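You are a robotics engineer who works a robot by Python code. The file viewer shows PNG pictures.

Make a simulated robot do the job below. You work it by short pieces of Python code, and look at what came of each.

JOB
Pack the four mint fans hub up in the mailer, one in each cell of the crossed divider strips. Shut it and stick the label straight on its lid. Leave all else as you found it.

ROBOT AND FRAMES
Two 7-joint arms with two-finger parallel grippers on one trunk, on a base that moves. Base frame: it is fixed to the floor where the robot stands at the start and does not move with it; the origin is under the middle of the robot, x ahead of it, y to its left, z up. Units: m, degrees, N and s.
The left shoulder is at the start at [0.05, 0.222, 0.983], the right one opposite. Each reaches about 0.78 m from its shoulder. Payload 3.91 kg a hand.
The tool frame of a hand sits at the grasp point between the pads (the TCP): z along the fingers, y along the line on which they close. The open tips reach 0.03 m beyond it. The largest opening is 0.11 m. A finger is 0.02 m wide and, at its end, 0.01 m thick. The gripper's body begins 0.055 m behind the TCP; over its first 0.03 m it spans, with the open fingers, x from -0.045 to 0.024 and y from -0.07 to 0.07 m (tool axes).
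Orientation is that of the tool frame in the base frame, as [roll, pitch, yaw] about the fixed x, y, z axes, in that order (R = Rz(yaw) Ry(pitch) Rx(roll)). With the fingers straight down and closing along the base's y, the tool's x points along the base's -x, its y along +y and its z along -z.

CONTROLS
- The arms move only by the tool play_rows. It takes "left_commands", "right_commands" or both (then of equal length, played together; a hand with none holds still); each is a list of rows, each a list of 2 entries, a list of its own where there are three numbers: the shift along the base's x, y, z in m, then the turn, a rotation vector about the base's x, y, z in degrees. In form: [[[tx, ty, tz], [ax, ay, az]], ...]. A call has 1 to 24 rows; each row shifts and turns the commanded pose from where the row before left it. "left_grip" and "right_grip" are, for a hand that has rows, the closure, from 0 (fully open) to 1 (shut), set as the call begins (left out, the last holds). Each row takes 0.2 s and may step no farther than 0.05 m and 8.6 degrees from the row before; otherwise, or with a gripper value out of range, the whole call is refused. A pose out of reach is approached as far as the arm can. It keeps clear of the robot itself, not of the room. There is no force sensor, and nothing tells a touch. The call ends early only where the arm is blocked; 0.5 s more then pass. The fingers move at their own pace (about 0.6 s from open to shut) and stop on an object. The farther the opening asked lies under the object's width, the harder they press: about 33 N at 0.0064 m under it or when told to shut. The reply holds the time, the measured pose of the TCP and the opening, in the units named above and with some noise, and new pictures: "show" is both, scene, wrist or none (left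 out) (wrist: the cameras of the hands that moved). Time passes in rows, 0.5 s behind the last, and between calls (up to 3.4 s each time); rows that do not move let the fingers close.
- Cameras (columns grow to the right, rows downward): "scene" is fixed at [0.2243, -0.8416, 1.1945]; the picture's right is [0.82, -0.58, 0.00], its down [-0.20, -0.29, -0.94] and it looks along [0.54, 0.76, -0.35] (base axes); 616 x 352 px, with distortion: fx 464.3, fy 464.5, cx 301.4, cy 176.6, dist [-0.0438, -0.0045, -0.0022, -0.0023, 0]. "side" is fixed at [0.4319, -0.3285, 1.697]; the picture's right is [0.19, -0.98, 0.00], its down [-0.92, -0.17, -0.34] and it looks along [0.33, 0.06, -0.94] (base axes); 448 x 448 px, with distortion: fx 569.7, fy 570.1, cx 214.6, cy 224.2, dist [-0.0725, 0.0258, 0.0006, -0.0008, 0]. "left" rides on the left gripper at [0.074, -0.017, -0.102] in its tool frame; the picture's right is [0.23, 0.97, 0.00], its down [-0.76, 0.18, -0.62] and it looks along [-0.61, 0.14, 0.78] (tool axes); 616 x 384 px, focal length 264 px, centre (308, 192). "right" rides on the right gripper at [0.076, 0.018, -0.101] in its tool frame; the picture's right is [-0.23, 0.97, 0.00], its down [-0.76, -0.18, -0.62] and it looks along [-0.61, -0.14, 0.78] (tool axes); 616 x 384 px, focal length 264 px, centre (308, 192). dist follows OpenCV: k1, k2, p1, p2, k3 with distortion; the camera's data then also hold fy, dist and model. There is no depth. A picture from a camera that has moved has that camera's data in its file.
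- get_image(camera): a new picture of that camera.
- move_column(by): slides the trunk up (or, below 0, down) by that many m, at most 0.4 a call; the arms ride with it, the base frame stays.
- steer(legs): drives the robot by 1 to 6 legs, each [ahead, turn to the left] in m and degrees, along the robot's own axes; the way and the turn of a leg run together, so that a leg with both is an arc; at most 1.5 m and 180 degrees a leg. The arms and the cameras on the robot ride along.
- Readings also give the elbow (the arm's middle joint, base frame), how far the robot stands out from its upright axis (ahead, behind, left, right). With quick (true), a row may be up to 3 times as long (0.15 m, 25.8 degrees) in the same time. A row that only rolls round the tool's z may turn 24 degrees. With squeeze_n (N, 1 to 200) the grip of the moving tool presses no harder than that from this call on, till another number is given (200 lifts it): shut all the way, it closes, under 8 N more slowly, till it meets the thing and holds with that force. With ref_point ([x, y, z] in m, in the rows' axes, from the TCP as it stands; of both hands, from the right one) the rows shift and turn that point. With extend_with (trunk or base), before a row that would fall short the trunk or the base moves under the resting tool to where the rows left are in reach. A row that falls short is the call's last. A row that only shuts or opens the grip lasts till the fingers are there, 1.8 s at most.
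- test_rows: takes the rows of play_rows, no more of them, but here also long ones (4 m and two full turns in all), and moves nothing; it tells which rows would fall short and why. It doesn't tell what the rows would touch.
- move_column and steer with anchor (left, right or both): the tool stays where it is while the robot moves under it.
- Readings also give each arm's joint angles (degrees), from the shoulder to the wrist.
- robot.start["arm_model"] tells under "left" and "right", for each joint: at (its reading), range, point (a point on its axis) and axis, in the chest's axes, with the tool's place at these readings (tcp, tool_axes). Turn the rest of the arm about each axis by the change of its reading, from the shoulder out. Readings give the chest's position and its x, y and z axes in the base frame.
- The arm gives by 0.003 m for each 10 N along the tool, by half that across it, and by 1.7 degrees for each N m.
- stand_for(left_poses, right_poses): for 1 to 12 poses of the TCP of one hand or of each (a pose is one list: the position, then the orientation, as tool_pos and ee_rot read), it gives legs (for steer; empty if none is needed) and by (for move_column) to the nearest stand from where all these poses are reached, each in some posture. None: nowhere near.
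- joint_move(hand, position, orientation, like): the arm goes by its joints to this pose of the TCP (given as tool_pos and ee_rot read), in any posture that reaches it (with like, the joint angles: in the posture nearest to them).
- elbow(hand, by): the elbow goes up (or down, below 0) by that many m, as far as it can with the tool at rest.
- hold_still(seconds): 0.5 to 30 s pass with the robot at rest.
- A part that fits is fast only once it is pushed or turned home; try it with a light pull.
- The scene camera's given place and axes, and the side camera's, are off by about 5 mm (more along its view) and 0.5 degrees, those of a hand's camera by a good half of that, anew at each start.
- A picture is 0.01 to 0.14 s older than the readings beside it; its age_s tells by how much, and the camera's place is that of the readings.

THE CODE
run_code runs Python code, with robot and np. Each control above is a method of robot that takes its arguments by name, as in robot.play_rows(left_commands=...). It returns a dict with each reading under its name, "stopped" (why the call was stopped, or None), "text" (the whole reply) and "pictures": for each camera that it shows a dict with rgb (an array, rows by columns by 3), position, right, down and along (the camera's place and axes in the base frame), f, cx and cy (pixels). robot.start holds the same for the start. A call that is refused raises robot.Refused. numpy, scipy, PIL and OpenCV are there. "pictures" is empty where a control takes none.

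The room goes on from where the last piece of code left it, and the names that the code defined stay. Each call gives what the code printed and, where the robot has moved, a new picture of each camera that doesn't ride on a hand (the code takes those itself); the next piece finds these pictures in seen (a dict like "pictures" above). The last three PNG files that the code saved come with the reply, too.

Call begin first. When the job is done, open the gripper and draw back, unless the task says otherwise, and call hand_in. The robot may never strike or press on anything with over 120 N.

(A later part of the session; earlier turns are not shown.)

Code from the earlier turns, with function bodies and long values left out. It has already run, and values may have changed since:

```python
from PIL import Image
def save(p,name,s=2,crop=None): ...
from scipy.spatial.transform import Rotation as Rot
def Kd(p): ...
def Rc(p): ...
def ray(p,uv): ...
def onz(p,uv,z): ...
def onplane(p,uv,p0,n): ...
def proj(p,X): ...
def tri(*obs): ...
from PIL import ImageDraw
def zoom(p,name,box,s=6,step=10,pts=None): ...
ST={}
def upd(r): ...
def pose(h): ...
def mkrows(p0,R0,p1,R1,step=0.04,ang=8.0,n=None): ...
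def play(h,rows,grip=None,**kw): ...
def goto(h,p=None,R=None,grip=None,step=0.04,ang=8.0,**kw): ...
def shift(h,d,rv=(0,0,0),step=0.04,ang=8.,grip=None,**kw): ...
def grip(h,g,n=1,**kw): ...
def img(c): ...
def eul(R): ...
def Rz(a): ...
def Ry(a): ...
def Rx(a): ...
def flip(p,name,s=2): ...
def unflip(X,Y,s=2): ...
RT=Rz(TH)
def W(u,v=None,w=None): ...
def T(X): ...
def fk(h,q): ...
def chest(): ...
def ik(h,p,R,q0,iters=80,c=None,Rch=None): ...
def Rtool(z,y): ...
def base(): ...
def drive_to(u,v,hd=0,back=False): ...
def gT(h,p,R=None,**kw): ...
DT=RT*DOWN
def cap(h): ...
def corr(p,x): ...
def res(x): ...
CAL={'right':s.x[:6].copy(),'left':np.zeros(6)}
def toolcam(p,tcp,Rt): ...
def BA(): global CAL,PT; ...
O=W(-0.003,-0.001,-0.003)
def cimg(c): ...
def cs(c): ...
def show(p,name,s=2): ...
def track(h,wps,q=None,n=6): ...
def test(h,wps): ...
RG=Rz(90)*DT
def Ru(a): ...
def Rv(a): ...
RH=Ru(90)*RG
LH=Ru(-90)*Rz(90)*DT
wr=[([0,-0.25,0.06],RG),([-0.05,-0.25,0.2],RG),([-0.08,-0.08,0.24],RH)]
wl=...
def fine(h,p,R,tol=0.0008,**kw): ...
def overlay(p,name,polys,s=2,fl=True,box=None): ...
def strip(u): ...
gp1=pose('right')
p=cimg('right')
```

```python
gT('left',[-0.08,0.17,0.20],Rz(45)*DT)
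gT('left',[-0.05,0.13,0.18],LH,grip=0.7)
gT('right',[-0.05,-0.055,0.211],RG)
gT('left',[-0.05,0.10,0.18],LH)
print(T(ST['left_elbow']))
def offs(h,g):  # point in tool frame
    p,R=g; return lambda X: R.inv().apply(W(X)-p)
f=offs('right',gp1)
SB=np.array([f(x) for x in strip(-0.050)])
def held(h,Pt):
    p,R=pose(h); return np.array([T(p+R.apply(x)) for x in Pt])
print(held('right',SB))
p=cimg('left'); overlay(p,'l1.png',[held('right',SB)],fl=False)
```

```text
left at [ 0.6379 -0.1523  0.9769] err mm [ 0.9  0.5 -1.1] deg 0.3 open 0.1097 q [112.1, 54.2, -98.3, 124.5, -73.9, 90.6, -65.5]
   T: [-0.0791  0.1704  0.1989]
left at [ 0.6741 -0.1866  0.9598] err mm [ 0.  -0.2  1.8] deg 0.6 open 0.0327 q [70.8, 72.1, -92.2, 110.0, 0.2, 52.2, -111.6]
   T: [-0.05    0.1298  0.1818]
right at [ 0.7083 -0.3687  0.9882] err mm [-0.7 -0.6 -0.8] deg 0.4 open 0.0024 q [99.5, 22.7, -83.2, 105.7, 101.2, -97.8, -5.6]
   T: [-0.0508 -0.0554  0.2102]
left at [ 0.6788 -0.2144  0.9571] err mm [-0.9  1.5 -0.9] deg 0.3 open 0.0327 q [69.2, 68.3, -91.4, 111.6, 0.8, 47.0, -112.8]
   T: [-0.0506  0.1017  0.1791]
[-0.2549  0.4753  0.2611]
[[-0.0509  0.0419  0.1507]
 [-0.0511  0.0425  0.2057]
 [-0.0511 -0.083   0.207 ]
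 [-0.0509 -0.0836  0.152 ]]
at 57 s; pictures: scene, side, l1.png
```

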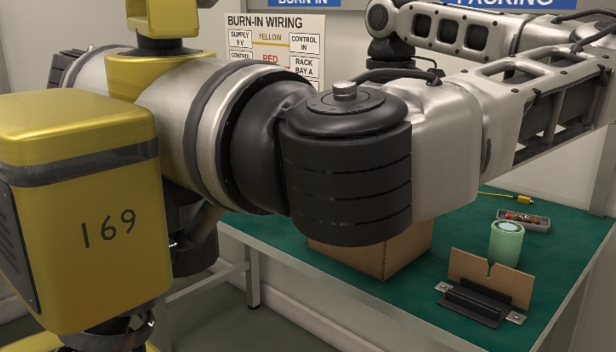

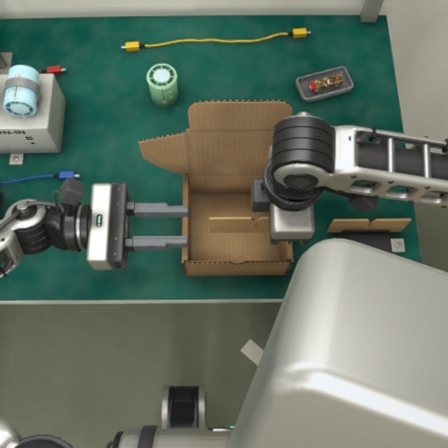

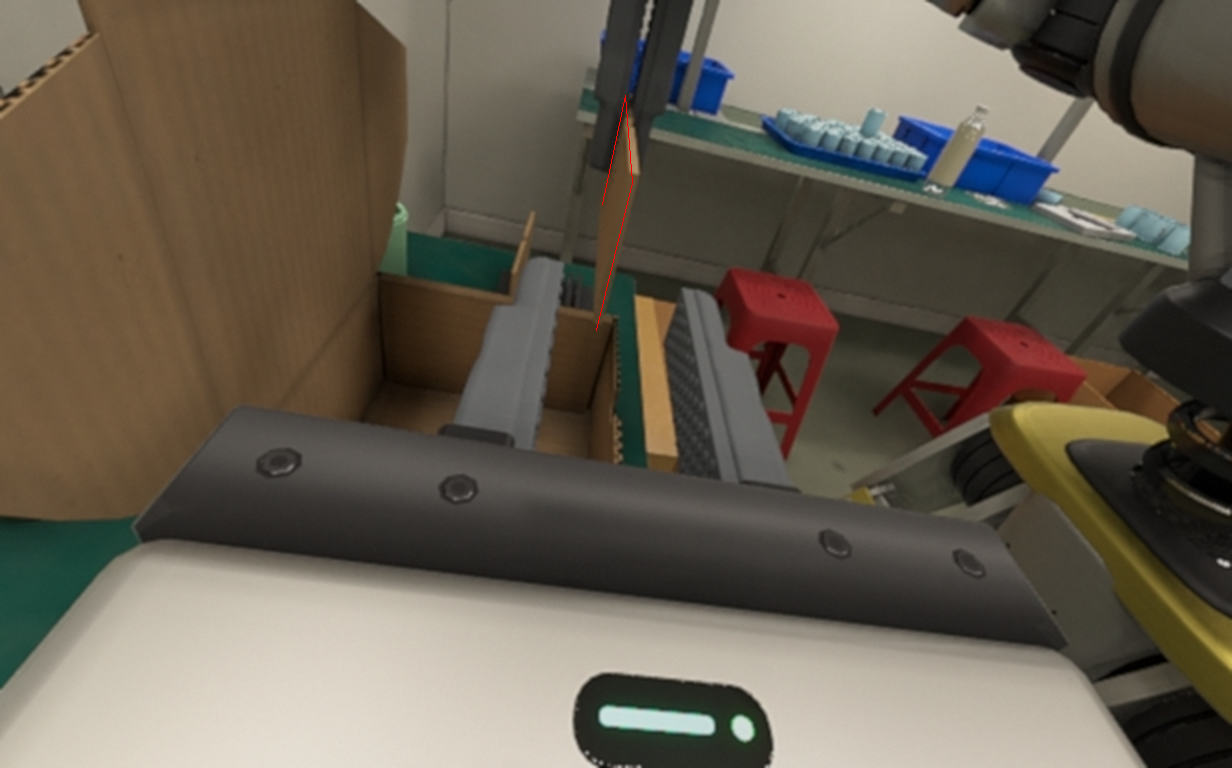

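```python
gT('left',[-0.0512,0.044,0.178],LH,step=0.015)
grip('left',1.0,3)
cur=held('right',SB); gl=pose('left'); f=offs('left',gl); SBL=np.array([f(x) for x in cur]); print(SBL)
grip('right',0.72,2)
shift('right',[0,0,0.04],step=0.02)
gT('right',[-0.05,-0.15,0.24],RG)
p=cimg('left'); overlay(p,'l1.png',[held('left',SBL)],fl=False)
print(ST['left_opening'])
```

```text
left at [ 0.6898 -0.2706  0.9562] err mm [0.7 0.5 0.2] deg 0.2 open 0.0327 q [67.8, 60.3, -89.9, 114.0, 0.3, 36.2, -112.6]
   T: [-0.0505  0.0444  0.1782]
left open 0.0025 [0.6898, -0.2705, 0.9562]
[[-0.0274  0.0005  0.0026]
 [ 0.0276  0.0006  0.0022]
 [ 0.0286  0.0011  0.1277]
 [-0.0264  0.0009  0.1281]]
right open 0.0302 [0.708, -0.3687, 0.988]
right at [0.7083, -0.3681, 1.0289] [-179.8, -0.1, -79.1] open 0.0302
right at [ 0.7265 -0.4618  1.0183] err mm [-0.5 -0.4  0.3] deg 0.3 open 0.0302 q [101.1, 39.7, -79.0, 112.4, 104.9, -103.3, -14.9]
   T: [-0.0506 -0.1503  0.2403]
0.0025
at 62 s; pictures: scene, side, l1.png
```

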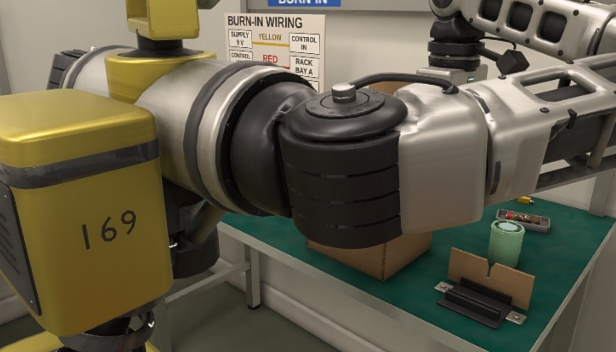

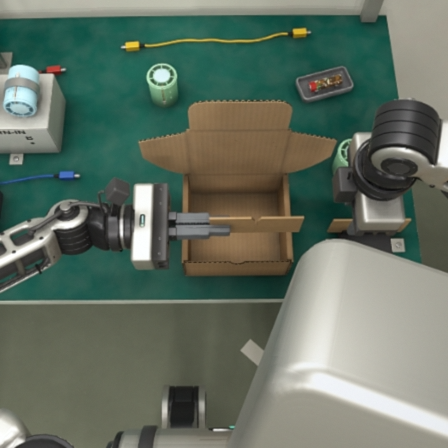

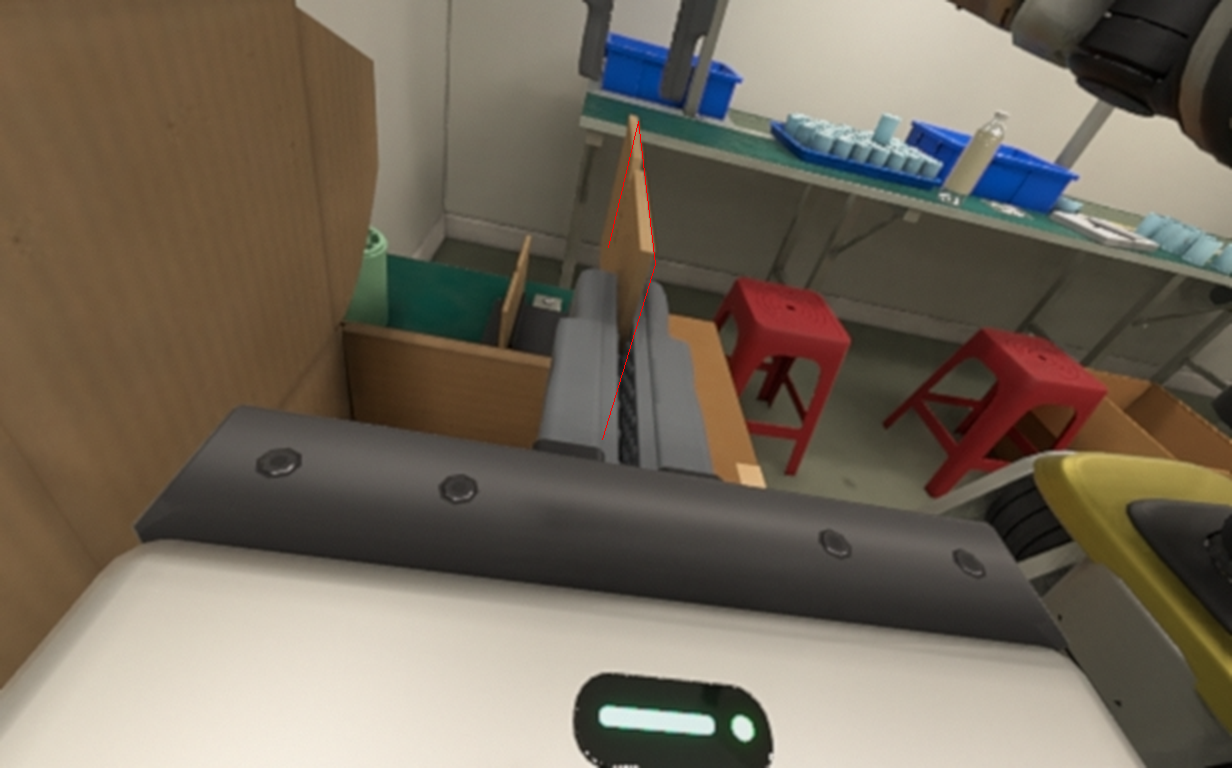

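```python
SBL[:,1]=0
gT('left',[-0.08,0.13,0.23],LH)
shift('left',[0,0,0],RT.apply([0,1,0])*90,ang=8); shift('left',[0,0,0],RT.apply([0,1,0])*90,ang=8)
LB=Rv(180)*LH
gT('left',[-0.08,0.13,0.23],LB)
gT('right',[0.0,-0.266,0.12],RG)
gT('right',[0.0,-0.266,0.069],RG,step=0.015)
p=cimg('right'); overlay(p,'r1.png',[strip(0.0)])
```

```text
left at [ 0.6426 -0.1928  1.0064] err mm [-2.  -0.7 -1.6] deg 0.4 open 0.0025 q [76.5, 79.0, -91.3, 120.3, 0.4, 49.0, -105.0]
   T: [-0.0821  0.1297  0.2284]
left at [0.6431, -0.1936, 1.0067] [89.9, 0.4, 11.1] open 0.0025
left at [0.6434, -0.1932, 1.0072] [-159.7, 89.6, 121.5] open 0.0025
left at [ 0.6445 -0.1908  1.0077] err mm [-0.1  1.3 -0.3] deg 0.3 open 0.0025 q [90.5, 78.2, -107.7, 119.4, 5.1, 49.8, 69.9]
   T: [-0.0799  0.1313  0.2297]
right at [ 0.7979 -0.5657  0.8981] err mm [-0.1  0.2  0.1] deg 0.2 open 0.0302 q [86.4, 56.4, -84.7, 107.5, 89.0, -92.9, -39.2]
   T: [-0.0001 -0.2658  0.1201]
right at [ 0.7985 -0.5656  0.8463] err mm [ 0.5  0.3 -0.7] deg 0.1 open 0.0302 q [82.3, 56.1, -89.0, 106.7, 84.4, -86.2, -39.3]
   T: [ 0.0005 -0.2658  0.0683]
at 71 s; pictures: scene, side, r1.png
```

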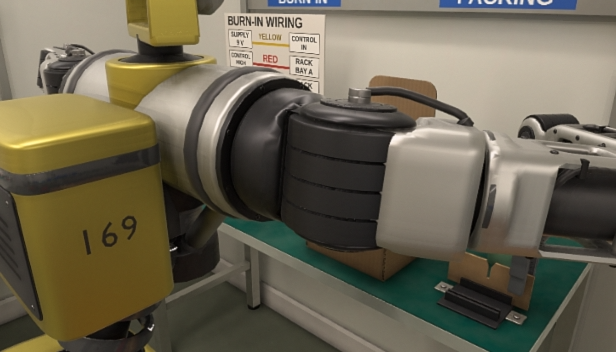

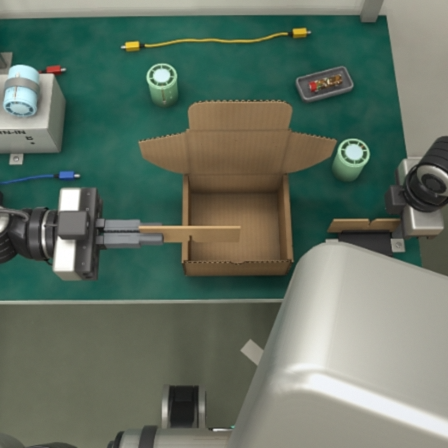

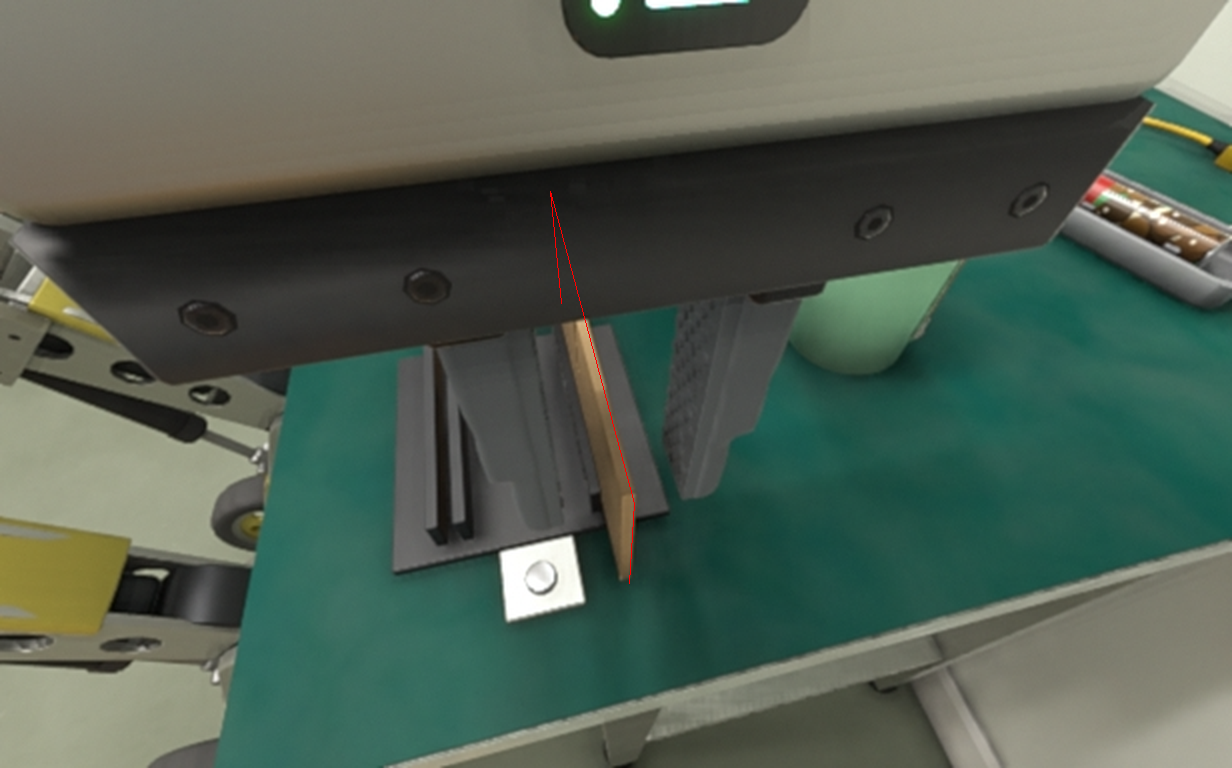

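```python
shift('right',RT.apply([-0.001,0,0]))
grip('right',1.0,3)
gp2=pose('right'); f=offs('right',gp2); SA=np.array([f(x) for x in strip(-0.0005)]); print(SA); SA[:,1]=0
shift('right',[0,0,0.04],step=0.01)
gT('right',[-0.03,-0.25,0.17],RG)
gT('right',[-0.08,-0.2,0.175],DT)
gT('right',[-0.08,-0.06,0.175],DT)
print(held('right',SA),held('left',SBL))
p=cimg('left'); overlay(p,'l1.png',[held('left',SBL),held('right',SA)],fl=True)
p=cimg('right'); overlay(p,'r1.png',[held('left',SBL),held('right',SA)],fl=True)
```

```text
right at [0.7987, -0.5652, 0.8467] [180.0, 0.0, -79.0] open 0.0302
right open 0.0019 [0.7988, -0.5652, 0.8467]
[[-0.109   0.0012  0.0647]
 [-0.109   0.0012  0.0097]
 [ 0.0165  0.0014  0.0097]
 [ 0.0165  0.0014  0.0647]]
right at [0.7968, -0.5666, 0.8875] [180.0, 0.0, -79.0] open 0.0019
right at [ 0.7662 -0.5557  0.9487] err mm [0.6 0.1 0.7] deg 0.2 open 0.0019 q [91.8, 57.3, -82.2, 114.3, 94.8, -98.2, -32.7]
   T: [-0.0293 -0.25    0.1707]
right at [ 0.7065 -0.5157  0.9536] err mm [-0.5  0.5  0.6] deg 0.2 open 0.0019 q [93.3, 53.1, -82.5, 125.3, 97.6, -97.3, 73.0]
   T: [-0.0804 -0.1994  0.1756]
right at [ 0.6821 -0.378   0.9523] err mm [ 1.6  0.7 -0.7] deg 0.2 open 0.0019 q [94.4, 24.6, -83.0, 113.8, 97.3, -96.5, 90.1]
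   T: [-0.0783 -0.0596  0.1743]
[[ 0.0306 -0.0599  0.1094]
 [ 0.0307 -0.06    0.1644]
 [-0.0948 -0.0595  0.1646]
 [-0.0949 -0.0594  0.1096]] [[-0.0801  0.1286  0.2572]
 [-0.0802  0.1286  0.2022]
 [-0.0802  0.0031  0.2023]
 [-0.0801  0.0031  0.2573]]
at 79 s; pictures: scene, side, l1.png, r1.png
```

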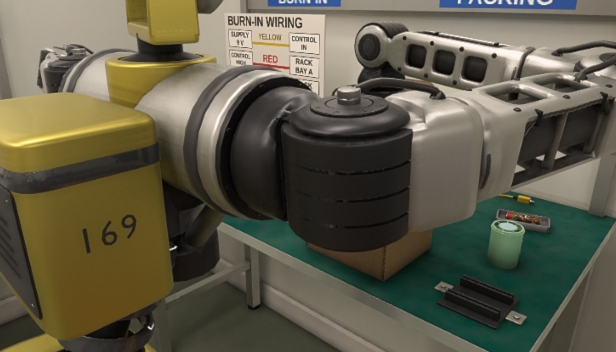

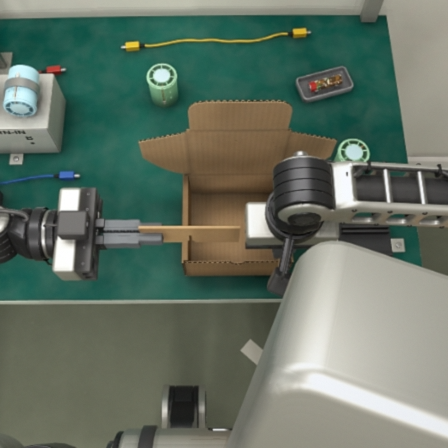

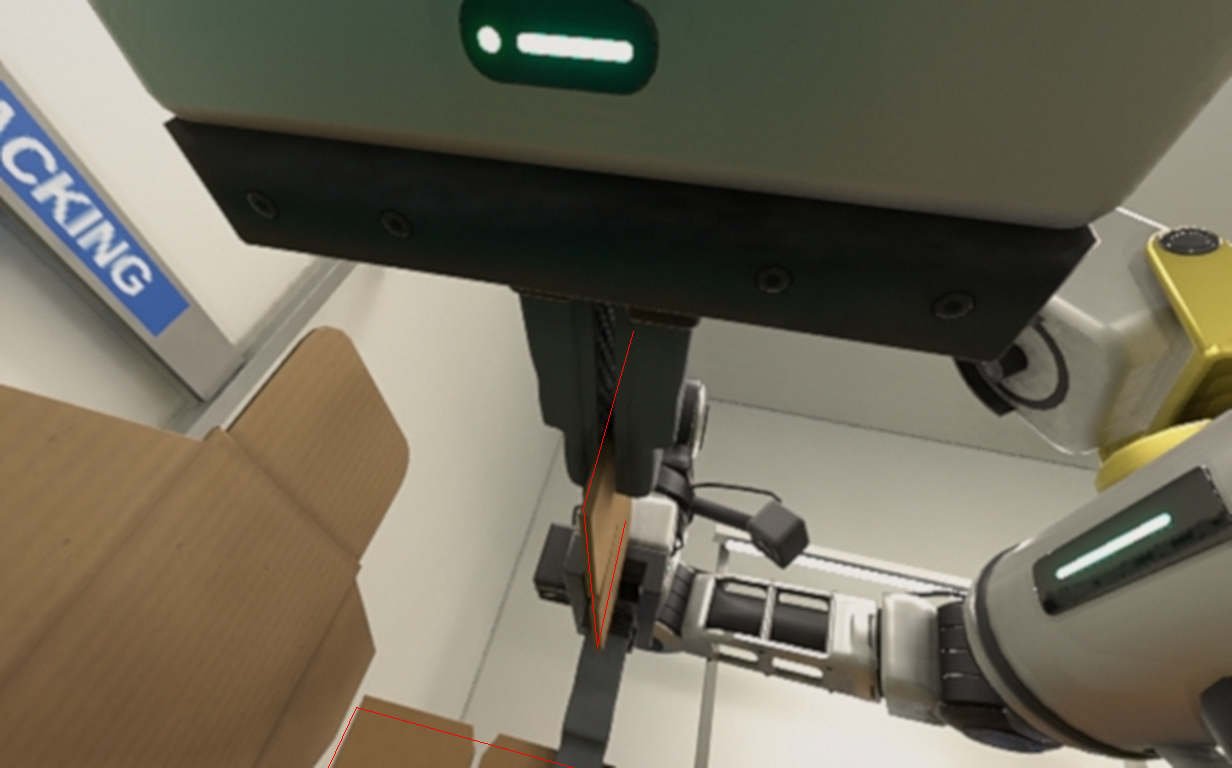

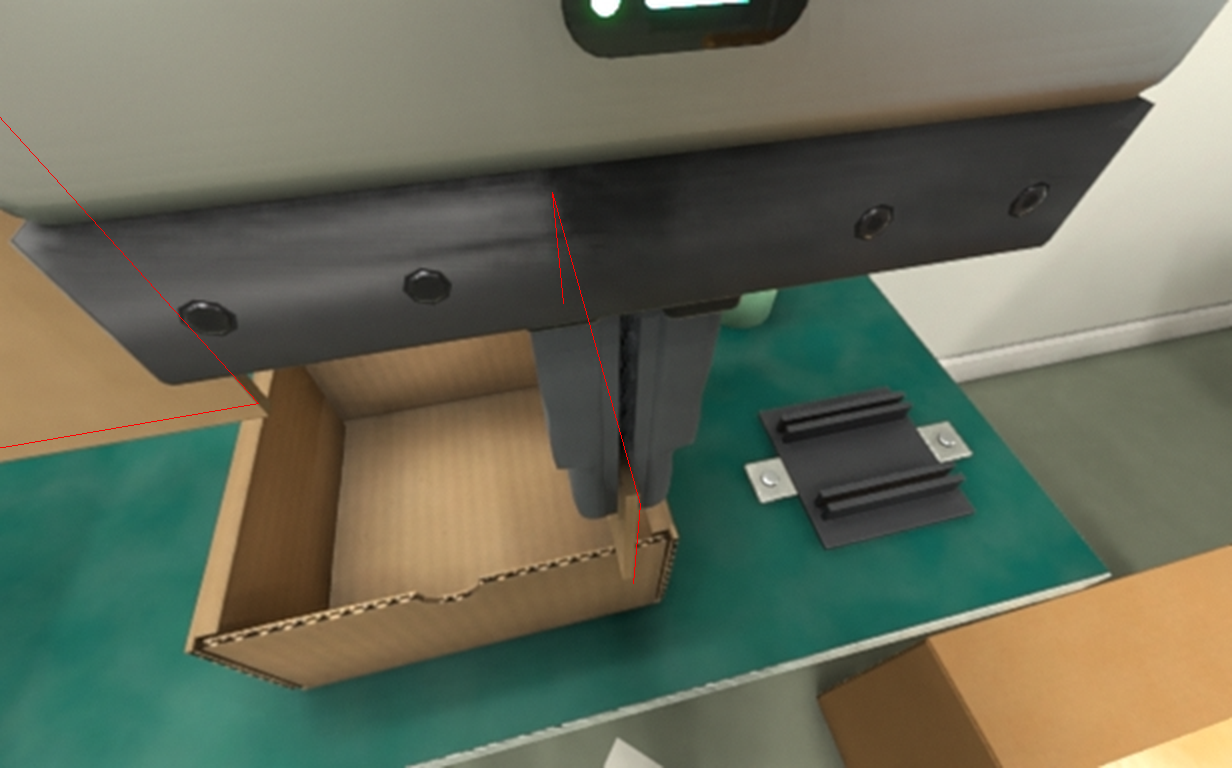

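```python
def cen(h,Pt): return held(h,Pt).mean(0)
a=cen('right',SA); b=cen('left',SBL); pl=T(pose('left')[0])
tgt=a+np.array([0,0,0.059]); d=tgt-b
gT('left',pl+d*np.array([1,0,1]),LB,step=0.02)
gT('left',pl+d,LB,step=0.02)
print(cen('right',SA),cen('left',SBL))
def slot(Pt,top=(1,2)):
    c=(Pt[1]+Pt[2])/2; m=Pt.mean(0); return [c,m]
def look2():
    A_=held('right',SA);B_=held('left',SBL)
    for h in('left','right'):
        p=cimg(h); overlay(p,h[0]+'1.png',[A_,B_,slot(A_),slot(B_)],s=4,box=(180,140,460,384))
    print(A_.mean(0),B_.mean(0))
look2()
```

```text
left at [ 0.6916 -0.1837  0.9739] err mm [ 0.2 -1.6 -0.2] deg 0.2 open 0.0025 q [85.5, 69.6, -105.7, 107.7, 6.6, 52.6, 66.8]
   T: [-0.0323  0.1294  0.1959]
left at [ 0.7159 -0.3043  0.9738] err mm [ 0.7  1.1 -0.3] deg 0.5 open 0.0025 q [82.0, 52.6, -101.7, 111.7, 13.1, 31.8, 61.6]
   T: [-0.0312  0.0064  0.1958]
[-0.0321 -0.0594  0.137 ] [-0.0307 -0.0587  0.1949]
[-0.0321 -0.0594  0.137 ] [-0.0307 -0.0587  0.1949]
at 82 s; pictures: scene, side, l1.png, r1.png
```

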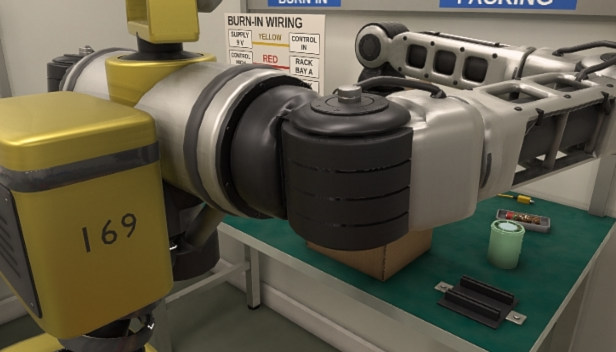

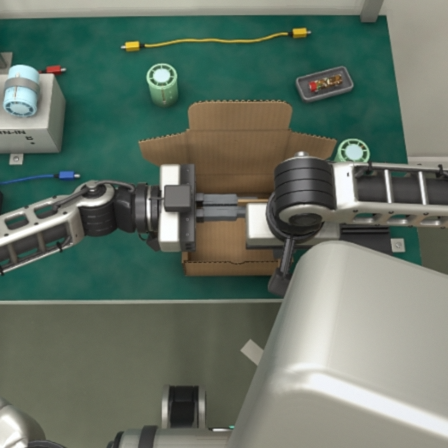

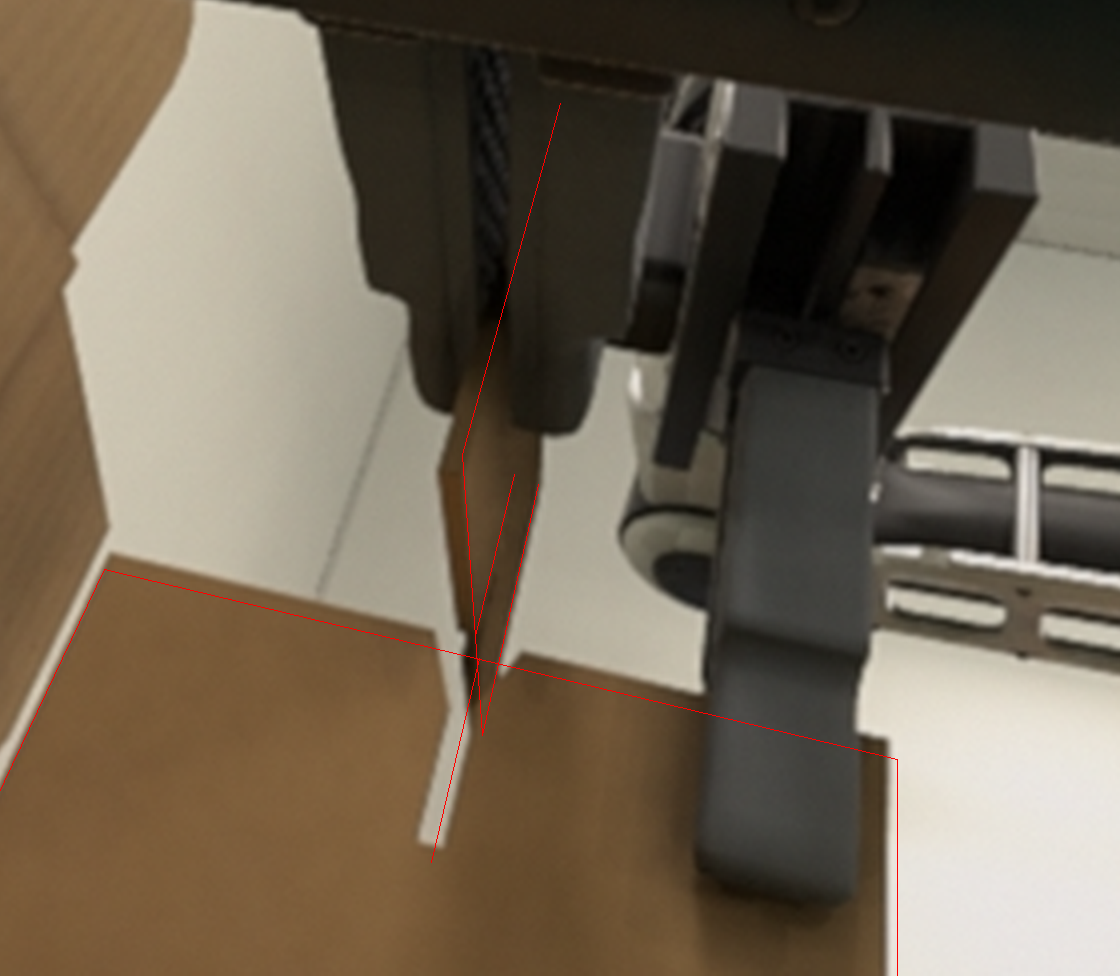

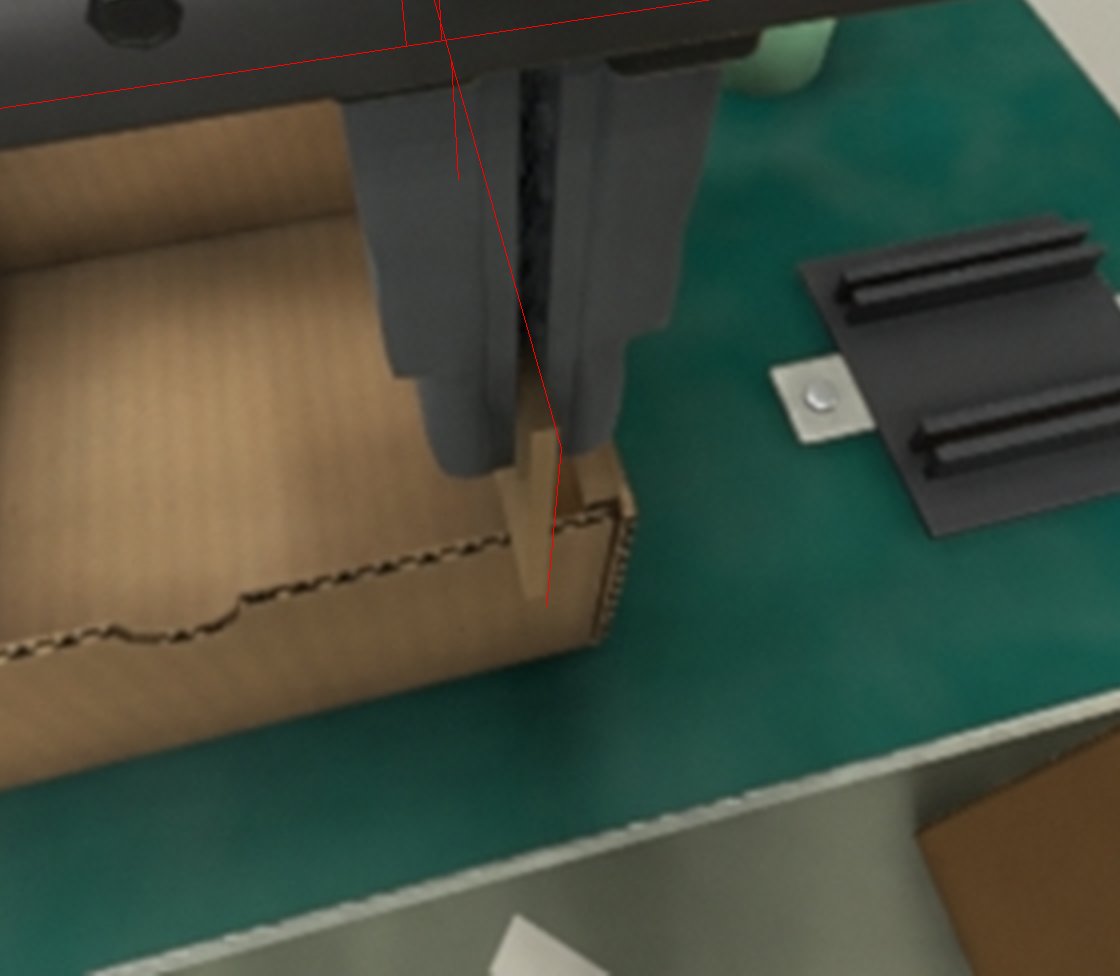

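```python
shift('left',RT.apply([-0.0025,-0.0007,0]))
shift('right',[0,0,0.016],step=0.008)
look2()
```

```text
left at [0.7137, -0.3054, 0.9748] [-167.1, 89.7, 113.6] open 0.0025
right at [0.6813, -0.3793, 0.9669] [180.0, -0.2, -169.2] open 0.0019
[-0.0332 -0.0608  0.1515] [-0.034  -0.0595  0.1965]
at 84 s; pictures: scene, side, l1.png, r1.png
```

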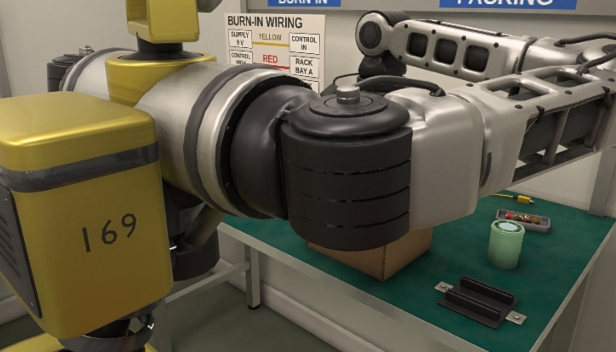

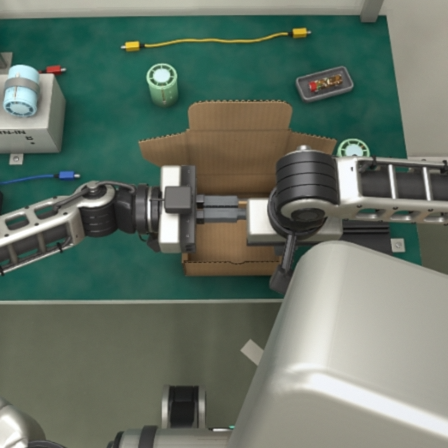

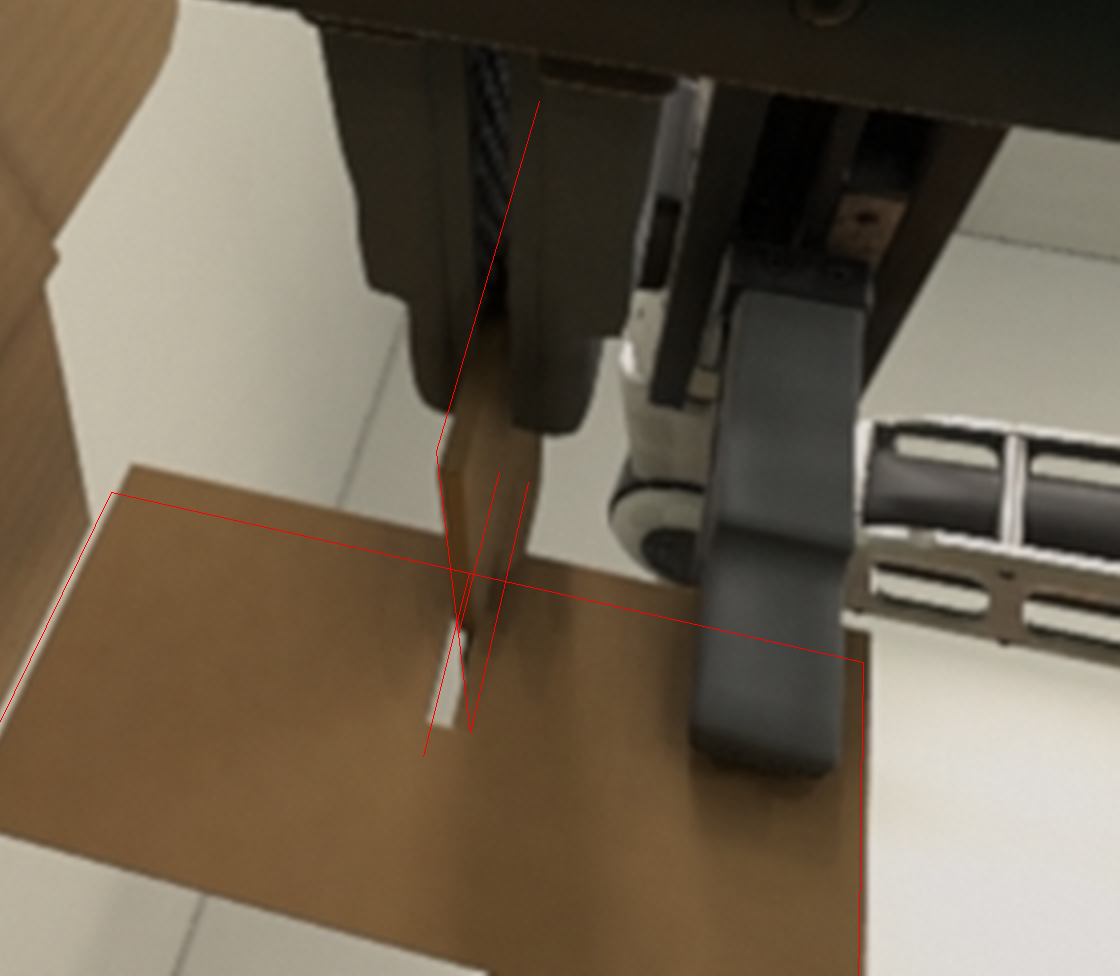

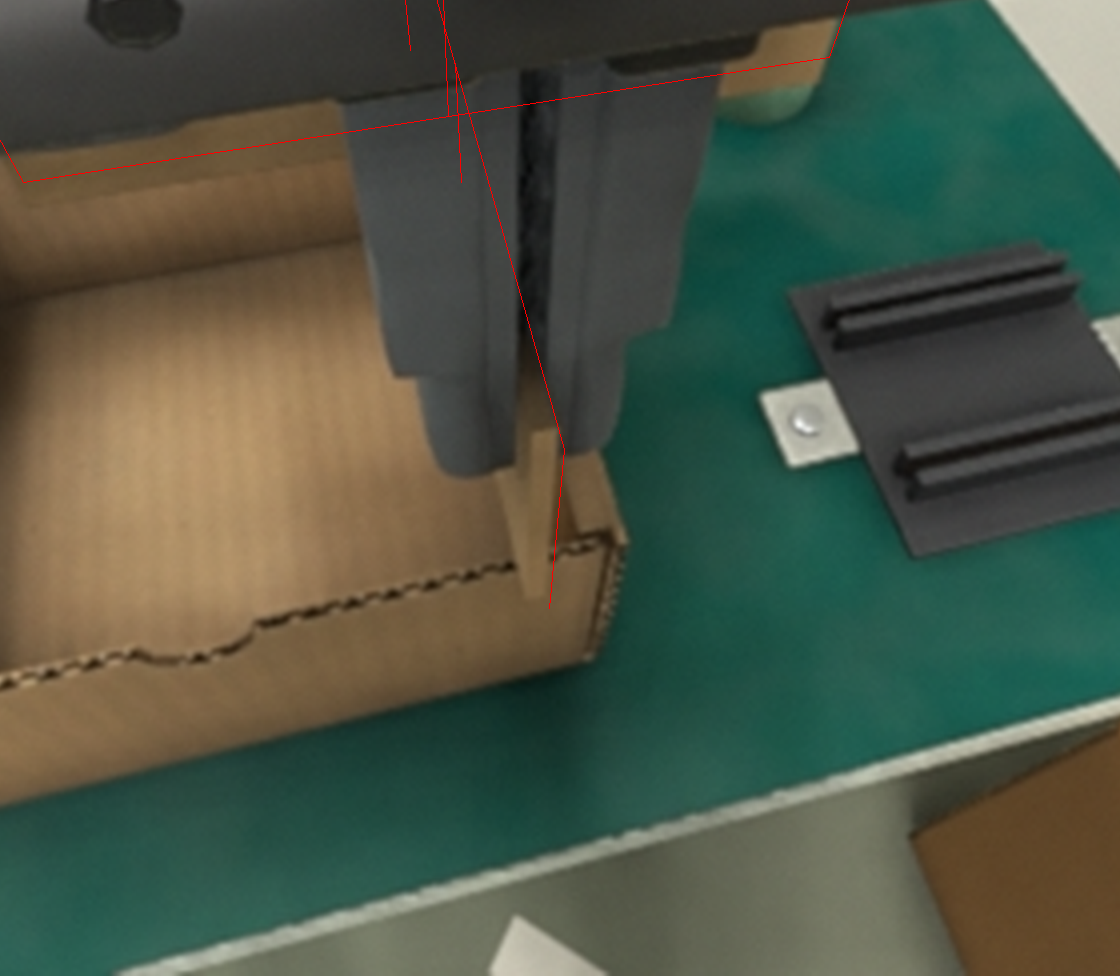

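```python
shift('right',[0,0,0.024],step=0.005)
look2()
```

```text
right at [0.6816, -0.3789, 0.9911] [180.0, -0.3, -169.2] open 0.0019
[-0.0329 -0.0605  0.1757] [-0.0336 -0.0594  0.1963]
at 85 s; pictures: scene, side, l1.png, r1.png
```

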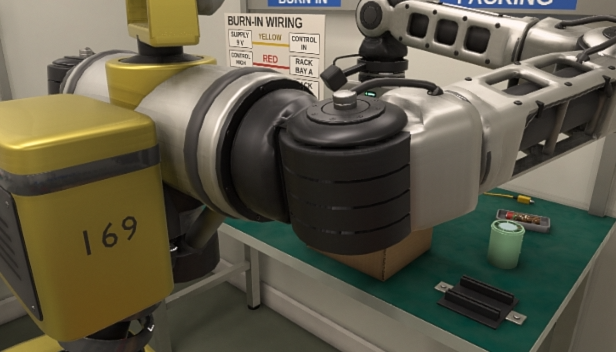

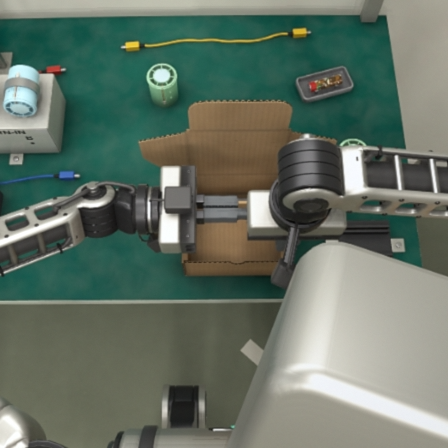

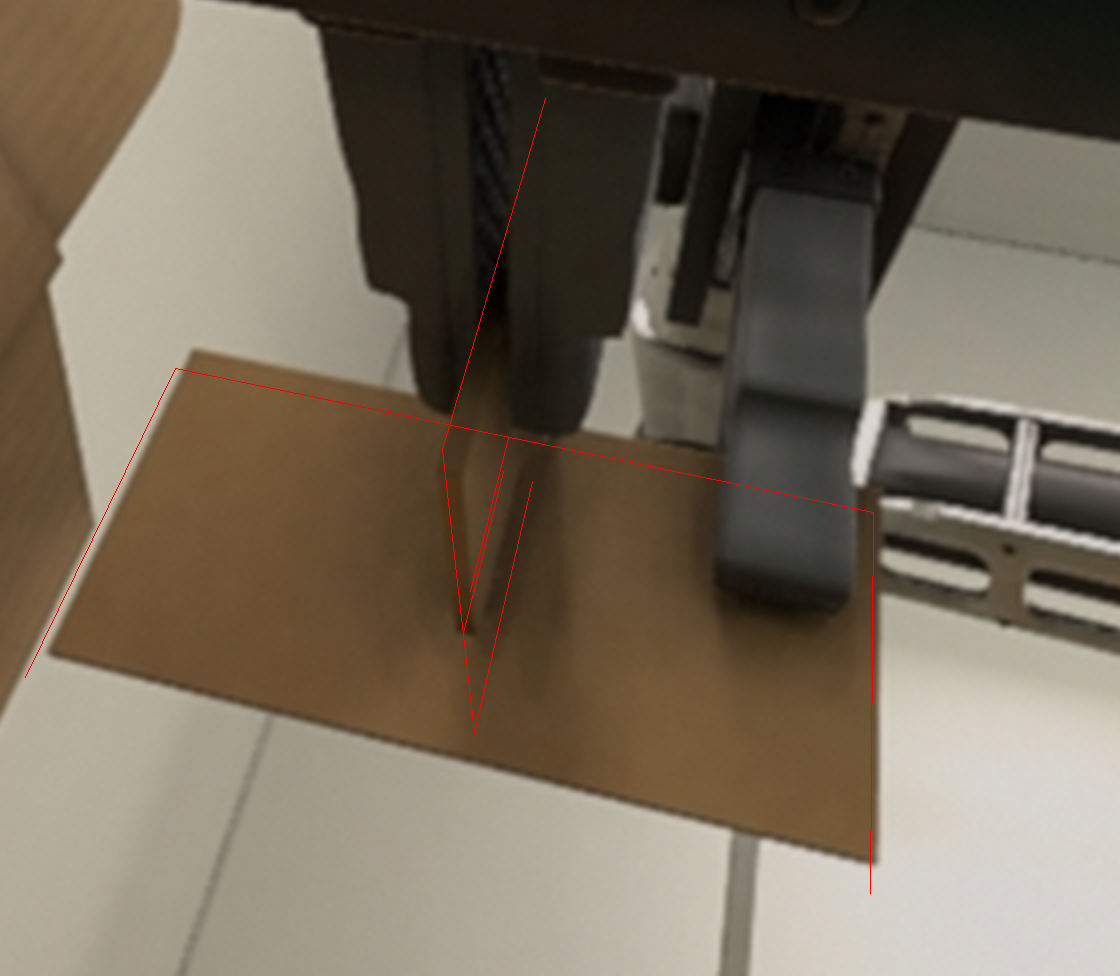

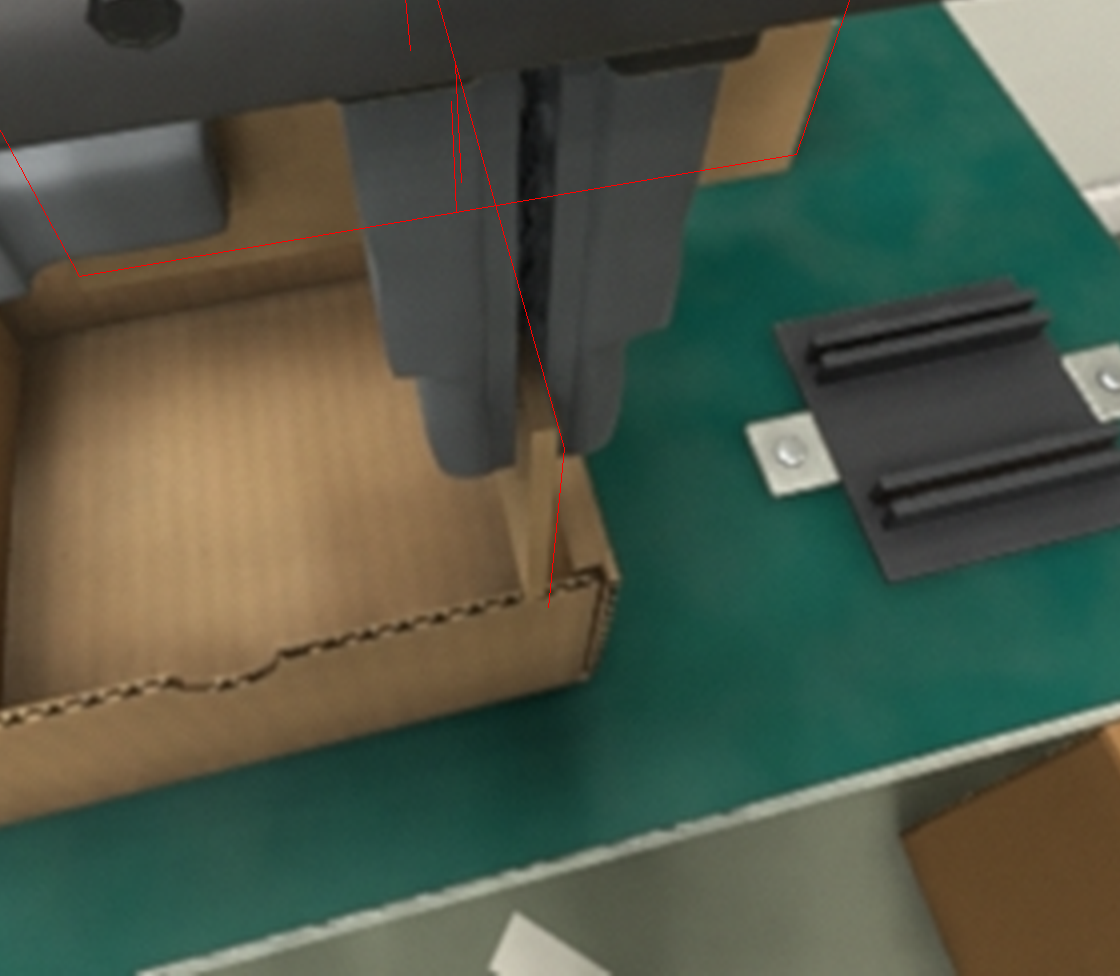

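```python
shift('right',[0,0,0.017],step=0.004)
look2()
```

```text
right at [0.681, -0.3787, 1.0074] [180.0, -0.3, -169.2] open 0.0019
[-0.0335 -0.0602  0.192 ] [-0.0351 -0.0598  0.1969]
at 86 s; pictures: scene, side, l1.png, r1.png
```

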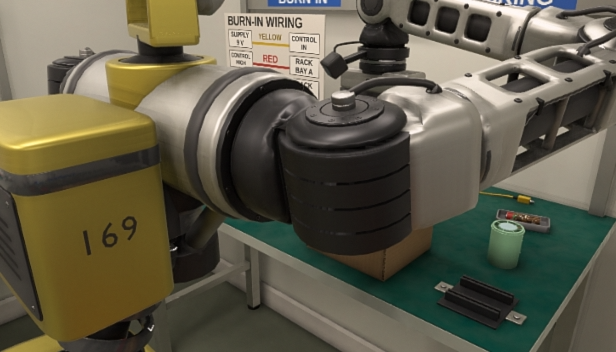

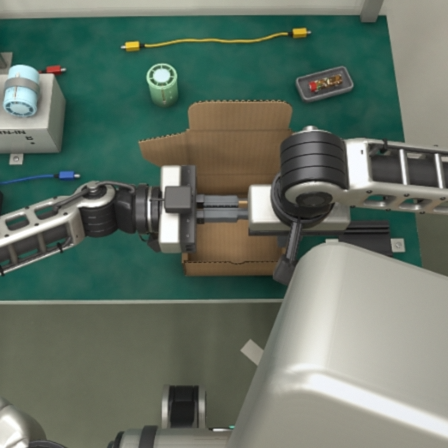

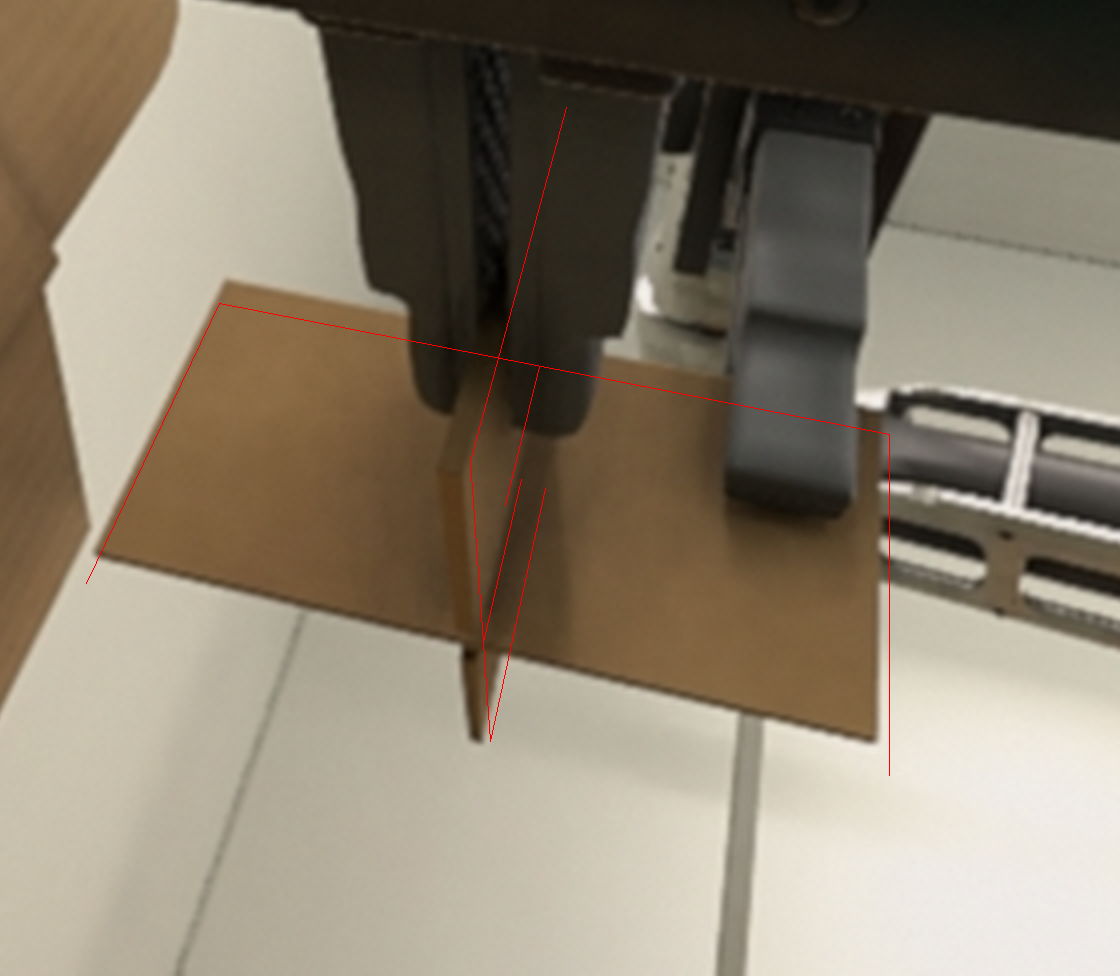

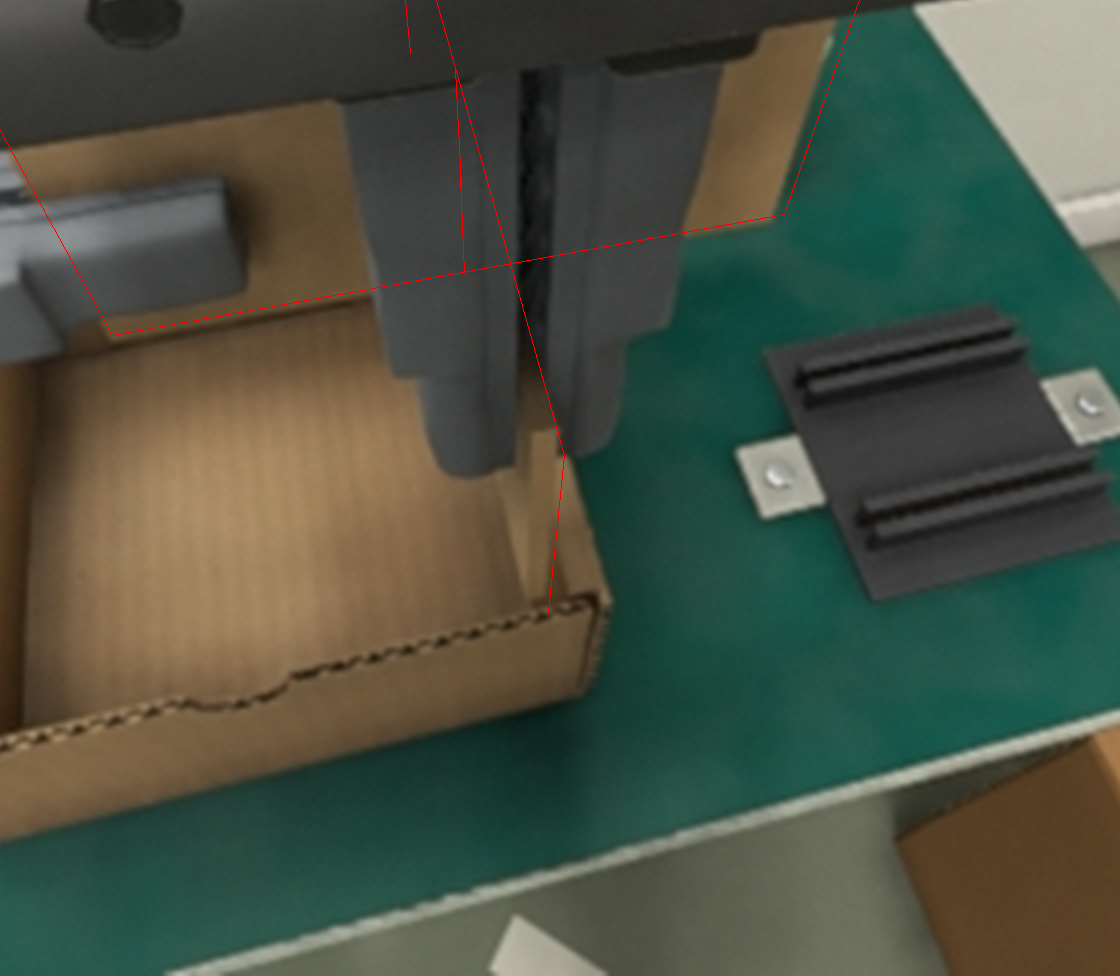

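```python
shift('right',[0,0,0.001])
grip('left',0.72,2)
shift('left',RT.apply([0,0.06,0]),step=0.02)
look2()
gT('left',[-0.08,0.22,0.22],LB)
gT('right',[-0.0425,0.0,0.17],DT,step=0.02)
def boxlines():
    a,b,h=0.0745,0.085,0.080
    return [[(-a,-b,h),(-a,b,h),(a,b,h),(a,-b,h),(-a,-b,h)],[(-a,-0.074,h),(a,-0.074,h)],[(-a,0.074,h),(a,0.074,h)],[(-0.0715,0.074,.003),(0.0715,0.074,.003),(0.0715,-0.074,.003),(-0.0715,-0.074,.003)],[(-a,-b,h),(-a,-b,0),(-a,b,0),(-a,b,h)]]
p=cimg('right'); overlay(p,'r1.png',boxlines()+[held('right',SA)])
overlay(cimg('side'),'s1.png',boxlines(),s=4,fl=False,box=(120,80,360,300))
```

```text
right at [0.6825, -0.3777, 1.0077] [179.9, -0.4, -169.2] open 0.0019
left open 0.0302 [0.7146, -0.3055, 0.9742]
left at [0.7028, -0.2459, 0.9742] [141.7, 89.6, 62.7] open 0.0302
[-0.0314 -0.0592  0.194 ] [-0.0329  0.0011  0.1952]
left at [ 0.6261 -0.1048  0.999 ] err mm [-1.5 -1.1  1. ] deg 0.3 open 0.0302 q [91.2, 87.3, -107.2, 109.9, 0.8, 67.8, 73.9]
   T: [-0.0817  0.2192  0.221 ]
right at [ 0.7048 -0.3138  0.9488] err mm [-1.2 -1.1  0.8] deg 0.1 open 0.0019 q [95.2, 12.8, -84.9, 98.3, 96.1, -95.4, 86.2]
   T: [-0.0439 -0.0009  0.1708]
at 91 s; pictures: scene, side, l1.png, r1.png, s1.png
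```

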